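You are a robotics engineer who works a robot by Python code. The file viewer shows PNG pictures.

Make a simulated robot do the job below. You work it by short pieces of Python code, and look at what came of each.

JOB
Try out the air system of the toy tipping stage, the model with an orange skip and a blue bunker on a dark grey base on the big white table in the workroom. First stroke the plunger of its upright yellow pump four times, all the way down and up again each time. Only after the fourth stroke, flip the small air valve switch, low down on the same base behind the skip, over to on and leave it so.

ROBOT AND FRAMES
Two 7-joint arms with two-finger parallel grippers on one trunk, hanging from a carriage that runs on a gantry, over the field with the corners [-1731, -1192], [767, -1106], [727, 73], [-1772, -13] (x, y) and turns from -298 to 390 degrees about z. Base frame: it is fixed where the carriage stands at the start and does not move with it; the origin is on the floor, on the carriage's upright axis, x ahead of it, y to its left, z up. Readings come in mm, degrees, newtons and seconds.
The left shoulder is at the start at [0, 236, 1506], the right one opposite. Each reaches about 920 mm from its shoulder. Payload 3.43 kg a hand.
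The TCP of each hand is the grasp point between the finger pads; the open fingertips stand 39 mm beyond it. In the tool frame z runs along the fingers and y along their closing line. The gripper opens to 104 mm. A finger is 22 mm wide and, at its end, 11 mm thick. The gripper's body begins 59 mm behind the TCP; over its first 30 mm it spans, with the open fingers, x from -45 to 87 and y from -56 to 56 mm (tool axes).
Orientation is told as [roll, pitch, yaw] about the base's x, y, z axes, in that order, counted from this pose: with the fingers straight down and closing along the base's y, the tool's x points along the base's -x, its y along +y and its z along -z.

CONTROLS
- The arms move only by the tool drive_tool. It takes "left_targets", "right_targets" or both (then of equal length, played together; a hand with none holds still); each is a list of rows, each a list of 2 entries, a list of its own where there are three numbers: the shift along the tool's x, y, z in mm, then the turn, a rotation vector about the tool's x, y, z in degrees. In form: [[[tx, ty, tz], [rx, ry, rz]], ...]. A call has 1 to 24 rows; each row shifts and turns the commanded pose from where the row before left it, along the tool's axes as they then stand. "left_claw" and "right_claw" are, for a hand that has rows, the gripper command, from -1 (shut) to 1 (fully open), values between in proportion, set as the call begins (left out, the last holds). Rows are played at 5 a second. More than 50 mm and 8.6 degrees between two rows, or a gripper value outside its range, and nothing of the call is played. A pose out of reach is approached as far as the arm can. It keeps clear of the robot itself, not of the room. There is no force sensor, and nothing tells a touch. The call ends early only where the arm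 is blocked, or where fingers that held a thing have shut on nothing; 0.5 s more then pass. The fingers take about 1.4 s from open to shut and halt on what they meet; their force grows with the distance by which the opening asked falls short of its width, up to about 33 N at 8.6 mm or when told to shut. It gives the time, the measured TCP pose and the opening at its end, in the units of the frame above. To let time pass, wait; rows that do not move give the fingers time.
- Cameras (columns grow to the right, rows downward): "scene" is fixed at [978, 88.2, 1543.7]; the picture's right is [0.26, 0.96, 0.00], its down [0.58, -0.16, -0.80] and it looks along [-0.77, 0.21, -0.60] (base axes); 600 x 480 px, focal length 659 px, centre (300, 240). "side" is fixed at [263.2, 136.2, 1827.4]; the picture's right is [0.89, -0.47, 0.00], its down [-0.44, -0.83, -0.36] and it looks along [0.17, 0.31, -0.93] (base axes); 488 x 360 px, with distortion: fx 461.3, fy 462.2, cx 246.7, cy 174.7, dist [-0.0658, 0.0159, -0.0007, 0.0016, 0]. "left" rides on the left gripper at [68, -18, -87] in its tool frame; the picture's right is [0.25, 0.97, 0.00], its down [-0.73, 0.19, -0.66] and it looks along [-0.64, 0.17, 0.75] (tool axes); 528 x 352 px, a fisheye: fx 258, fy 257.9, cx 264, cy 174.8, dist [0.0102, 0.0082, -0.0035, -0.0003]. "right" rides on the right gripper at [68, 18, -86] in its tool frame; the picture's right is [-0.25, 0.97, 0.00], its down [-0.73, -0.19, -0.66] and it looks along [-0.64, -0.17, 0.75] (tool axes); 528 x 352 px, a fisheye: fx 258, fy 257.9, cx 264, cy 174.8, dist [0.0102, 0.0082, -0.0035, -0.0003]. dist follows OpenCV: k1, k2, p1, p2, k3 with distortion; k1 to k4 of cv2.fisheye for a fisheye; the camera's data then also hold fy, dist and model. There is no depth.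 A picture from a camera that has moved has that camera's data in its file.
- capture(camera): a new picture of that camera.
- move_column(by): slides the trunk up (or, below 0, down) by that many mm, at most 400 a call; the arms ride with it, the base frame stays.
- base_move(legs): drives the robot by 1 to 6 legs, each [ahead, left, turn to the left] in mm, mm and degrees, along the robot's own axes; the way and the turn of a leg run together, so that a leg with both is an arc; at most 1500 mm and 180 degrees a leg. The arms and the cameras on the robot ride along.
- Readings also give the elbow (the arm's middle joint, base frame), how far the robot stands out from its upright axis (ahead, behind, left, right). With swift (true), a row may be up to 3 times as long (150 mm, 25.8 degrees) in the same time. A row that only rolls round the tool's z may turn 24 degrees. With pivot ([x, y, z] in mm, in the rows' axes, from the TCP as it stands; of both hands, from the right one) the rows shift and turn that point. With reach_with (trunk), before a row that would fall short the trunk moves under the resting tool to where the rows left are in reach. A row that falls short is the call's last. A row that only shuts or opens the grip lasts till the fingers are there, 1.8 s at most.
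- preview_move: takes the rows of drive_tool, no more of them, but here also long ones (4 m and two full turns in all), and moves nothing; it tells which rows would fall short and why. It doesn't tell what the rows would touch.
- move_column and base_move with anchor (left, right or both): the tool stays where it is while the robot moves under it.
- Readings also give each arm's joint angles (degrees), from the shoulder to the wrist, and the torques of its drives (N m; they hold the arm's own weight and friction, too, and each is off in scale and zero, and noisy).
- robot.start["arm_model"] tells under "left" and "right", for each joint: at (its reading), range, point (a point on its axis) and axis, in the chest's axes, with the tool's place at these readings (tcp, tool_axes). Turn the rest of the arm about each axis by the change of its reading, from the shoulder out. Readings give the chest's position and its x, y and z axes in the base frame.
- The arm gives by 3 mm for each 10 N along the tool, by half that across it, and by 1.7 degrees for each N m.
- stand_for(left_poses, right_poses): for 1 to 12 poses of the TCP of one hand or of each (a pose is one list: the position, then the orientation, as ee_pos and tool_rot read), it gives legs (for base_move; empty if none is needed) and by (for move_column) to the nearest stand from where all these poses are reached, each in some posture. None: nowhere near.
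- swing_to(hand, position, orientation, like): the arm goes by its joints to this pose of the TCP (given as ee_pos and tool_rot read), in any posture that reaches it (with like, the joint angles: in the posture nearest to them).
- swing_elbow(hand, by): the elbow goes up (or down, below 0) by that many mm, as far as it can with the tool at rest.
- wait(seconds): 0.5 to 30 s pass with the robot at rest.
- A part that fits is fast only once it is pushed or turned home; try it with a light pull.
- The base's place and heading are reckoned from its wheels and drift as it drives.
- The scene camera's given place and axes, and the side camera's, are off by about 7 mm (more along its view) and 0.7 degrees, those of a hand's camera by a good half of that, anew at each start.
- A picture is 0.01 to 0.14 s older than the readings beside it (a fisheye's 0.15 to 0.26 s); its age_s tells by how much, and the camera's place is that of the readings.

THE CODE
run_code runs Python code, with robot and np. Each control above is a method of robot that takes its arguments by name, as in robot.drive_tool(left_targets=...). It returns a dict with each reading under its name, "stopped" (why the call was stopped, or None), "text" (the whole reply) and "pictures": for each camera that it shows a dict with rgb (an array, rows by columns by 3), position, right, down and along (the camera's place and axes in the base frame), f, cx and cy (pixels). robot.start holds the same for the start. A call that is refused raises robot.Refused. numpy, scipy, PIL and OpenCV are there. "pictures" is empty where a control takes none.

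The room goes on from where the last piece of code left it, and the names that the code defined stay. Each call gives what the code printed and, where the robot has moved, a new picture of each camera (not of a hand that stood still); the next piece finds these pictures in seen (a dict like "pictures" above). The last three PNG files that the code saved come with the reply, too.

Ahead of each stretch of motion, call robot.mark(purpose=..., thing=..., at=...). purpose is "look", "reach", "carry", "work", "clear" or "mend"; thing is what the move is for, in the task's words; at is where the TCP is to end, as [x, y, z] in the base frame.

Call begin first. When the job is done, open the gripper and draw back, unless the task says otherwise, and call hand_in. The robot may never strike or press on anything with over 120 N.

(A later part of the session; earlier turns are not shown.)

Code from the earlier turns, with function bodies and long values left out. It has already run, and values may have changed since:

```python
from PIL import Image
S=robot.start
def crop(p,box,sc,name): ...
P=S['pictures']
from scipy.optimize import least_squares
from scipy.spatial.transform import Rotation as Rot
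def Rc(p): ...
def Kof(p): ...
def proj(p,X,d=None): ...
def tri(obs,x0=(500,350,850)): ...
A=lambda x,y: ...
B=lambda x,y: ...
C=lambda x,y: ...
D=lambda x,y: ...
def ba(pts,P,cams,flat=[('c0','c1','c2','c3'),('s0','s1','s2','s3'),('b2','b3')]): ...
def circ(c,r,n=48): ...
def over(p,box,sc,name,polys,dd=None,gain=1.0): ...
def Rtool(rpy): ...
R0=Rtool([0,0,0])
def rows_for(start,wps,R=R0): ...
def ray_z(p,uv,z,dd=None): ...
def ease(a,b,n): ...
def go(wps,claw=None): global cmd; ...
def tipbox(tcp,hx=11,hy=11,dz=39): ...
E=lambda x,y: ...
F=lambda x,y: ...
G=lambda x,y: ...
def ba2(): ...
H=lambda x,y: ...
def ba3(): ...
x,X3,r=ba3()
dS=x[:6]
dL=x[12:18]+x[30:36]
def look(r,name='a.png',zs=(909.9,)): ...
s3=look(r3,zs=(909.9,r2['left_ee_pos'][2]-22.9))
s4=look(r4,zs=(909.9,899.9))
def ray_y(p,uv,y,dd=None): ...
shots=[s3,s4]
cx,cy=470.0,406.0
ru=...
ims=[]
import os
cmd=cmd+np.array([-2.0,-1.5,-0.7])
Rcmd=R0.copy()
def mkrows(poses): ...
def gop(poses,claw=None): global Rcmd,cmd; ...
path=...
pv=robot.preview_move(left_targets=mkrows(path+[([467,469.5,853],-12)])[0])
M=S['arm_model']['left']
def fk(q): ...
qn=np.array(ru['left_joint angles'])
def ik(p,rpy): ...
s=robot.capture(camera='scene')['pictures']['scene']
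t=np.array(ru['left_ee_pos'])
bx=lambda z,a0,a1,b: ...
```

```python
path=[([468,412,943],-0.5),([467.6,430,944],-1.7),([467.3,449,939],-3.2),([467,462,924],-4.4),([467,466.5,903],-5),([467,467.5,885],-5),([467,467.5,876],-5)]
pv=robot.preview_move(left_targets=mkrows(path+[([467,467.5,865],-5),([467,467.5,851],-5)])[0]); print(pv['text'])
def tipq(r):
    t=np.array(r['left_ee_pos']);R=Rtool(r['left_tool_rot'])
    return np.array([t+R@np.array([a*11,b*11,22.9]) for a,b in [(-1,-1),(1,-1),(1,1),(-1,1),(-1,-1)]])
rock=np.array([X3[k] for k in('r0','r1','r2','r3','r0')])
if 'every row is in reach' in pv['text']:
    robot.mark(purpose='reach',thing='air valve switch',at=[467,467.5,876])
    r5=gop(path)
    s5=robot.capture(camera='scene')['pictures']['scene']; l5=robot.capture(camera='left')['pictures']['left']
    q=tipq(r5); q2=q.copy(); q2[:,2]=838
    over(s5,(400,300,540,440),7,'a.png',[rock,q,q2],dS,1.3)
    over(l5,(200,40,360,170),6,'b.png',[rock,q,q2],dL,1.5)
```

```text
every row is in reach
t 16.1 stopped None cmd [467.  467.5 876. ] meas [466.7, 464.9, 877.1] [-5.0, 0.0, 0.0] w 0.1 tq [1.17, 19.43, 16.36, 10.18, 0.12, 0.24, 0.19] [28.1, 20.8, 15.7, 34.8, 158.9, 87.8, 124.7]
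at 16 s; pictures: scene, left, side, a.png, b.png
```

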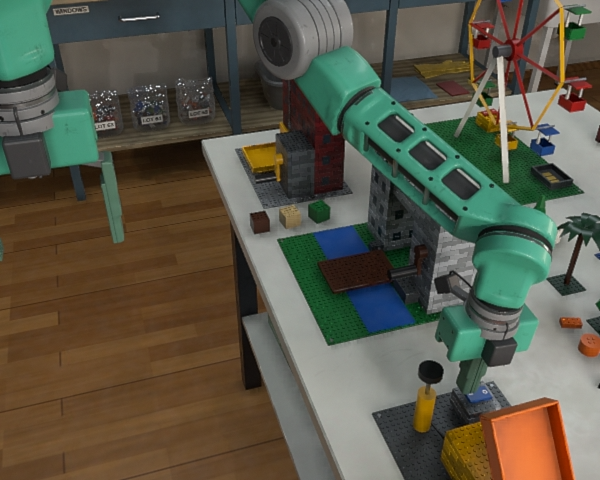

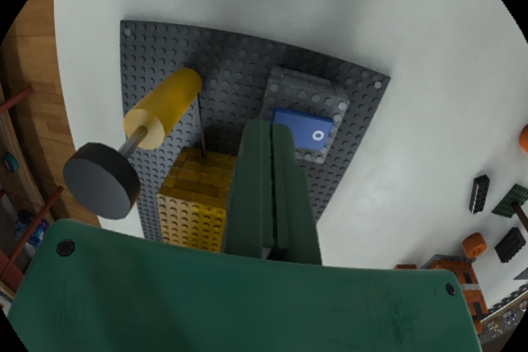

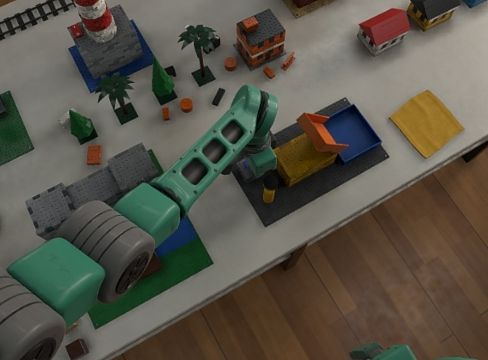

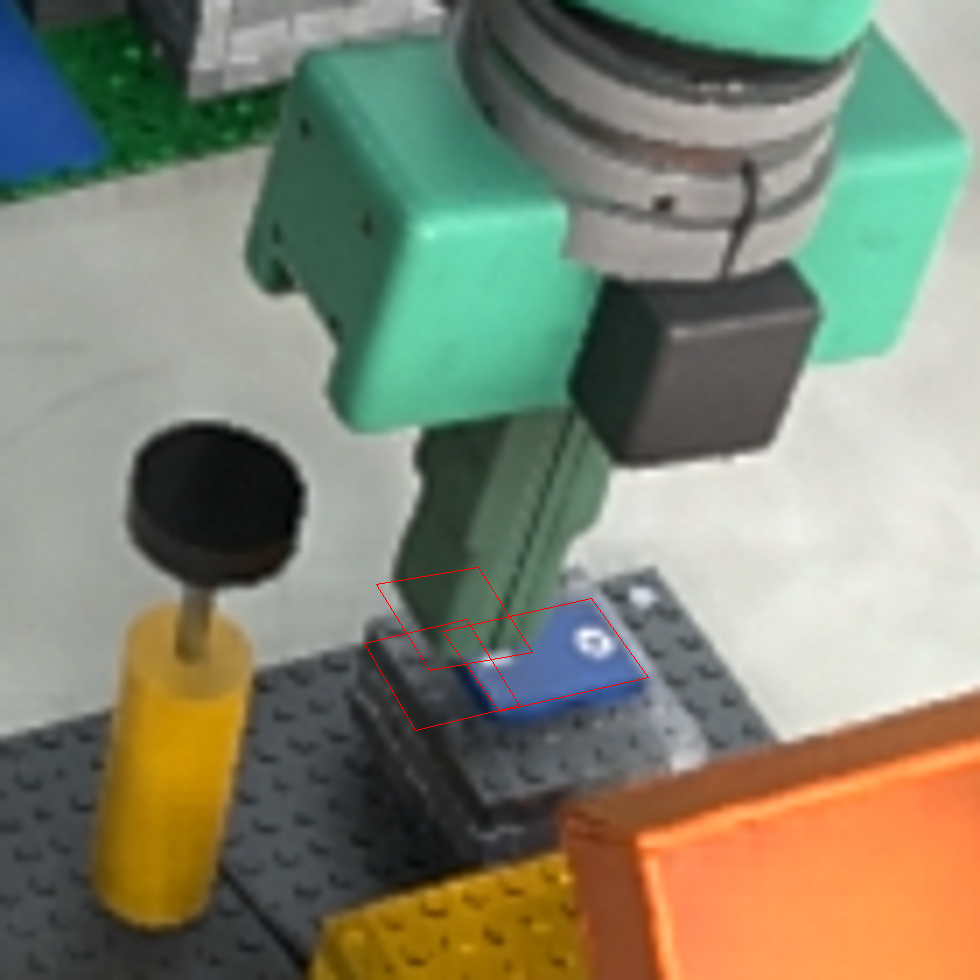

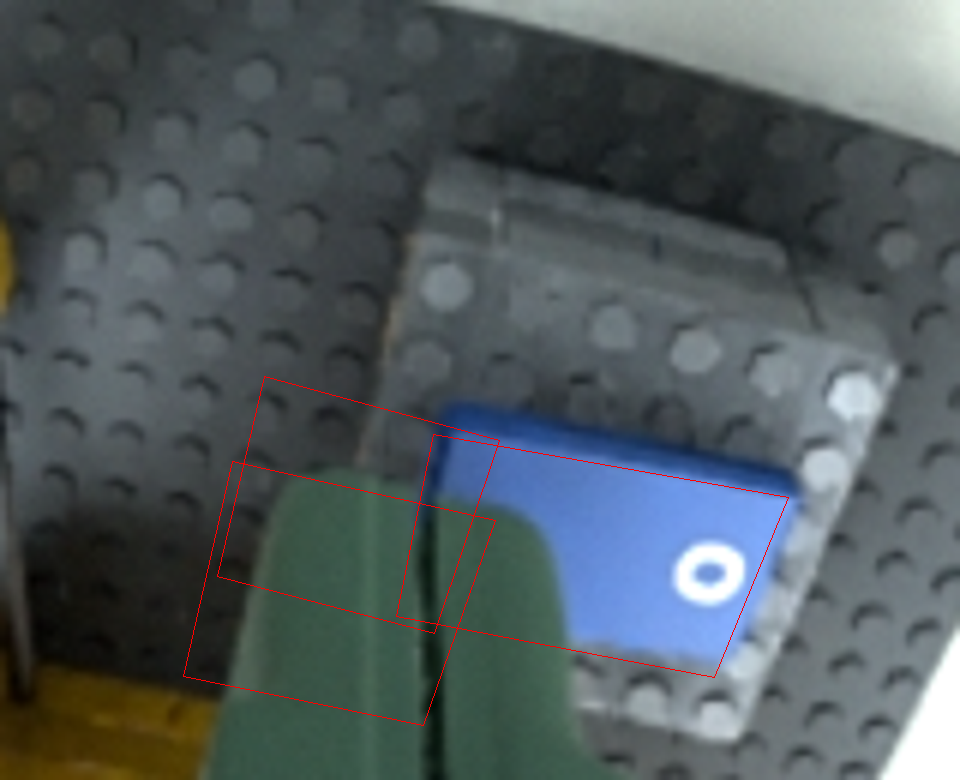

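```python
robot.mark(purpose='work',thing='air valve switch',at=[467.5,468.5,858])
r6=gop([([467.3,468.3,870],-5),([467.5,468.5,863],-5),([467.5,468.5,857.5],-5),([467.5,468.5,854],-5)])
s6=robot.capture(camera='scene')['pictures']['scene']; l6=robot.capture(camera='left')['pictures']['left']
over(s6,(400,300,540,440),7,'a.png',[rock],dS,1.3)
over(l6,(200,40,360,170),6,'b.png',[rock],dL,1.5)
```

```text
t 17.2 stopped None cmd [467.5 468.5 854. ] meas [468.0, 469.2, 858.3] [-5.0, 0.0, 0.1] w 0.1 tq [1.6, 17.4, 12.02, 7.13, -0.22, -1.4, 0.23] [28.2, 26.4, 10.6, 30.1, 161.1, 82.3, 126.4]
at 18 s; pictures: scene, left, side, a.png, b.png
```

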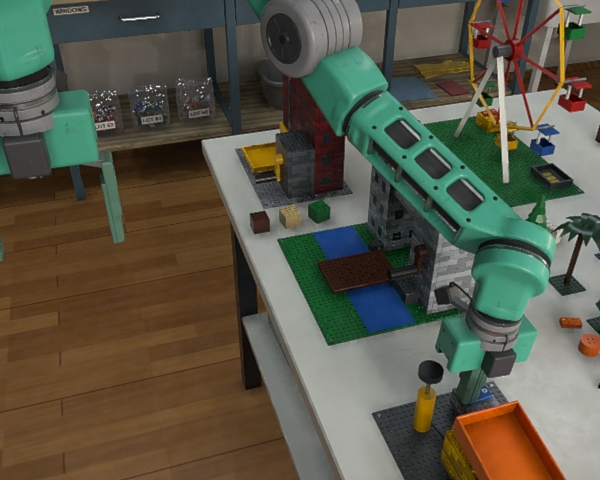

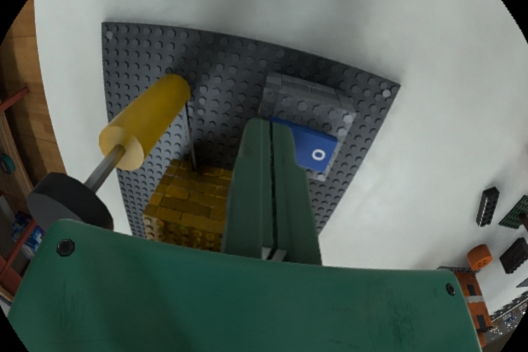

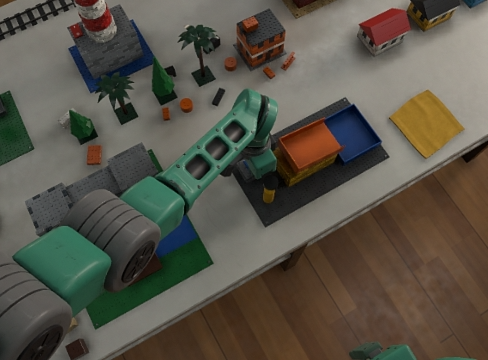

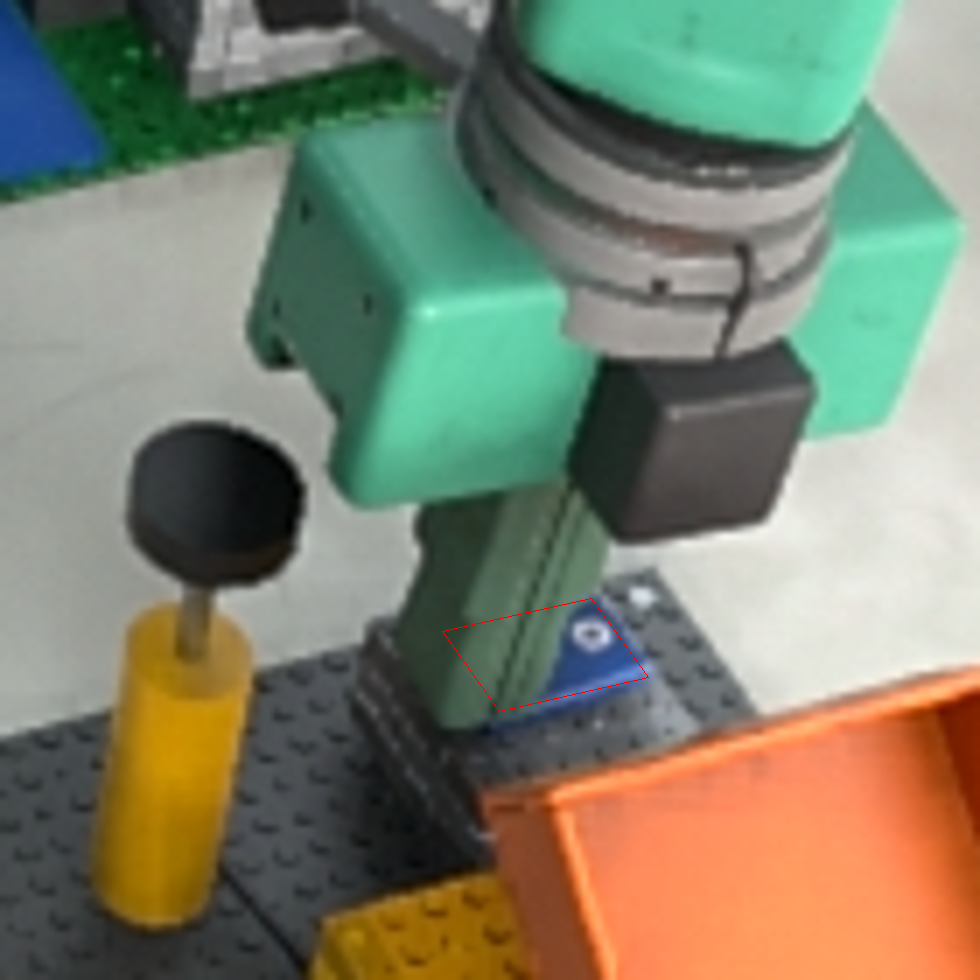

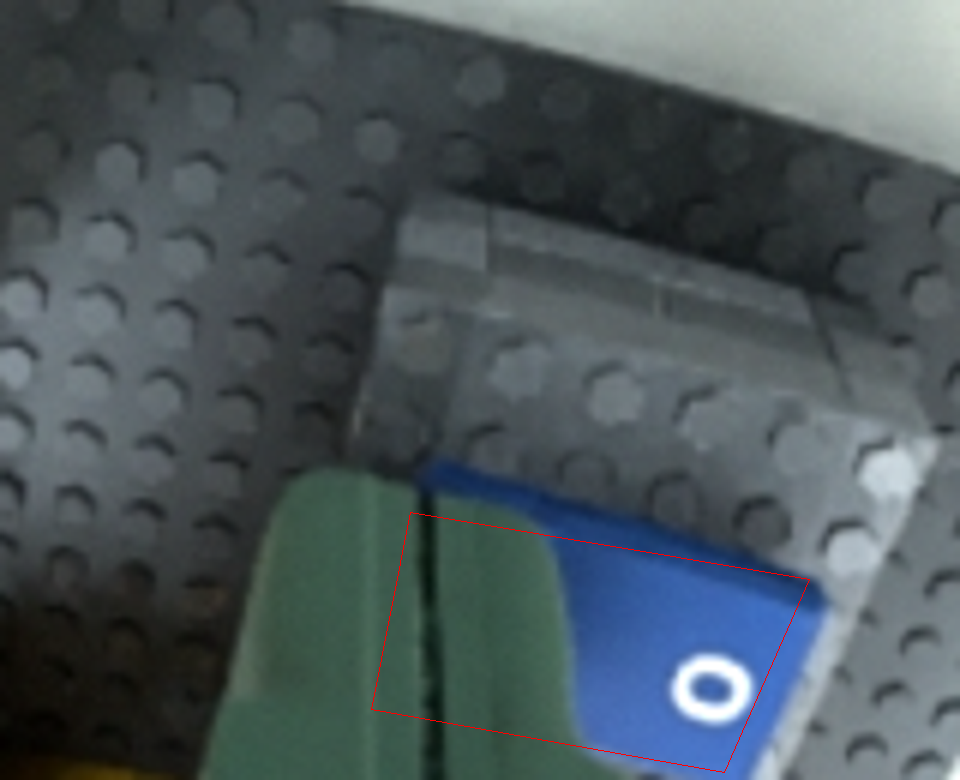

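```python
robot.mark(purpose='clear',thing='air valve switch',at=[440,455,1070])
r7=gop([([467.5,468.5,863],-5),([467.5,469,885],-5),([467,469,912],-4.5)])
if not r7['stopped']:
    r8=gop([([466,469,942],-4),([463,468,975],-3),([457,465,1007],-2),([450,461,1035],-1),([444,457.5,1056],-0.4),([441,455.5,1067],0),([440,455,1070],0)],claw=1)
s8=robot.capture(camera='scene')['pictures']['scene']; l8=robot.capture(camera='left')['pictures']['left']
a=np.hstack([np.array(Image.fromarray(s['rgb']).crop((450,375,505,415)).resize((660,480),Image.BICUBIC)) for s in (P['scene'],s8)])
Image.fromarray(a).save('a.png')
over(l8,(190,20,350,170),6,'b.png',[],dL,1.4)
Image.fromarray(np.hstack([P['scene']['rgb'],s8['rgb']])).save('c.png')
```

```text
t 19.7 stopped None cmd [467. 469. 912.] meas [466.5, 469.5, 909.8] [-4.4, -0.3, -0.1] w 0.1 tq [1.37, 19.68, 16.54, 10.12, 0.22, 0.14, 0.23] [28.2, 15.2, 21.5, 40.8, 155.4, 95.0, 122.3]
t 21.5 stopped None cmd [ 440.  455. 1070.] meas [438.2, 455.1, 1071.0] [-0.1, -0.1, 0.1] w 103.0 tq [1.08, 16.49, 17.61, 10.56, -0.01, 0.22, 0.15] [26.5, -6.2, 45.2, 62.5, 135.0, 127.0, 108.5]
at 22 s; pictures: scene, left, side, a.png, b.png, c.png
```

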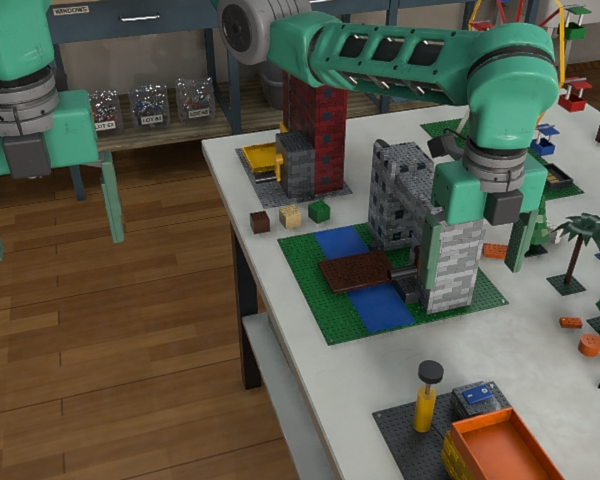

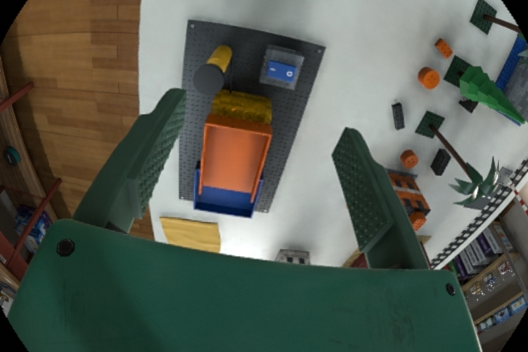

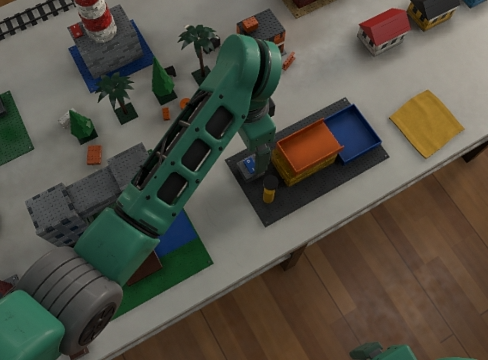

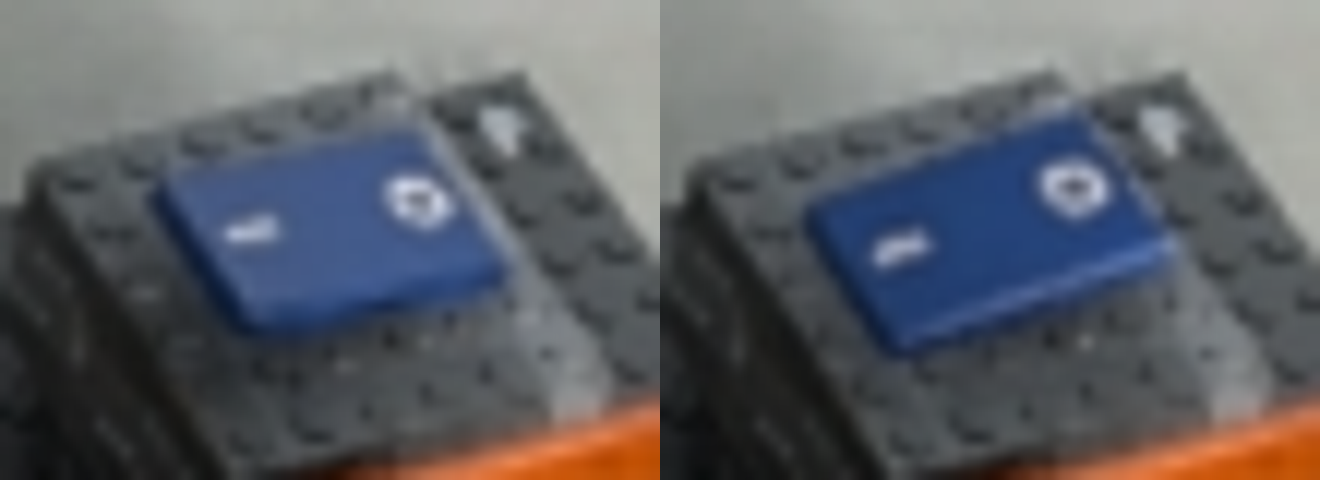

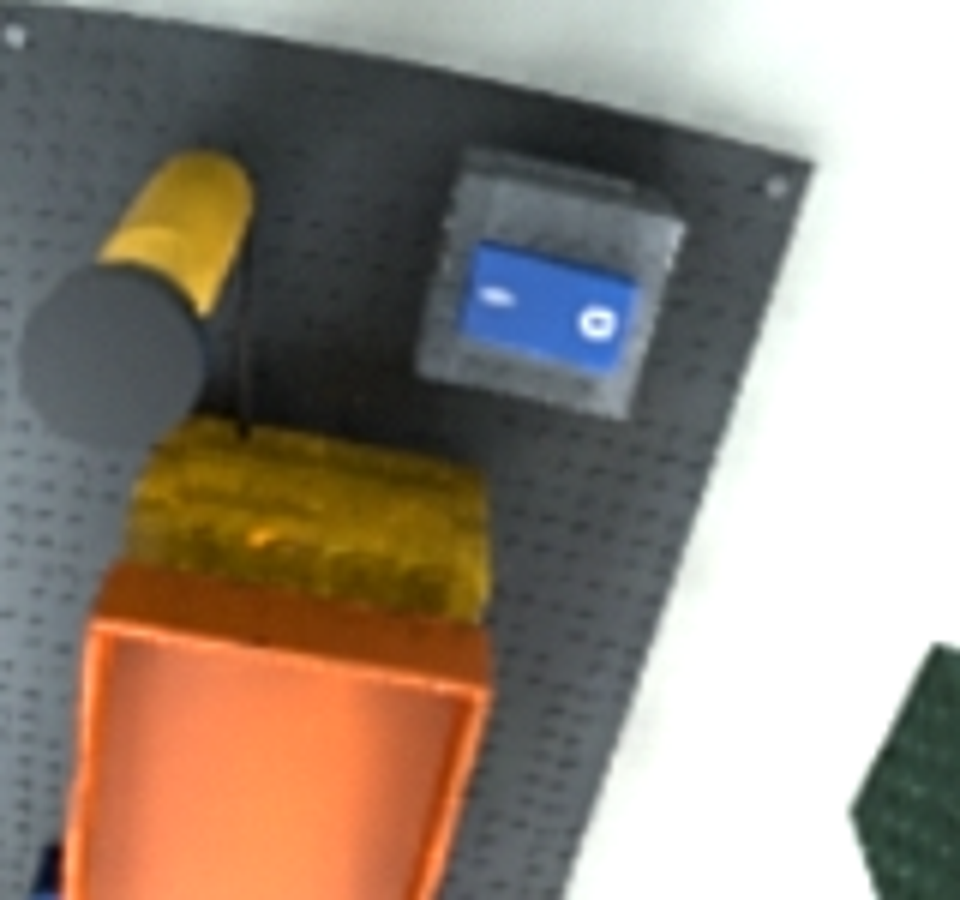

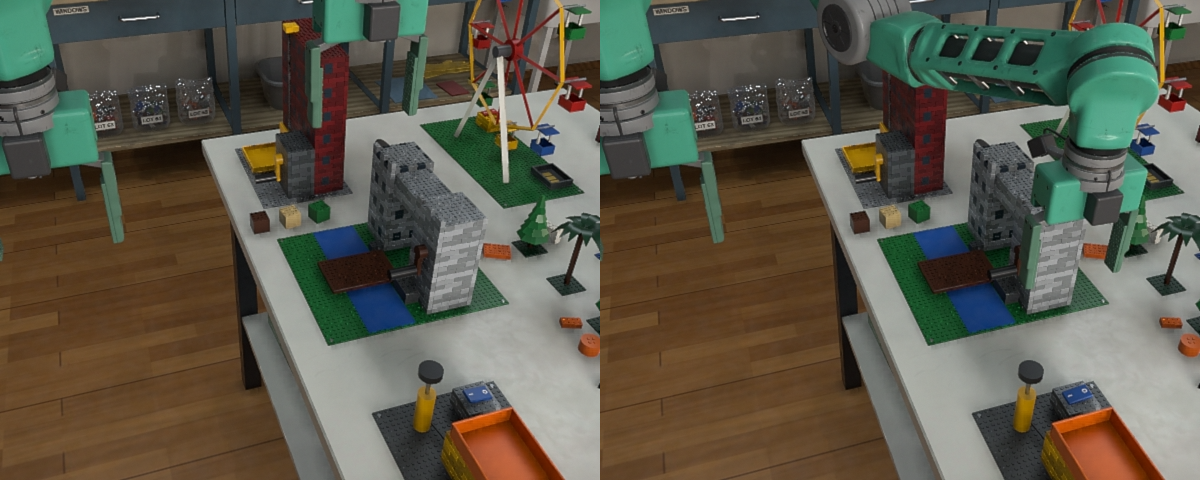

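Request:
hand_in()

```text
Handed in.
```

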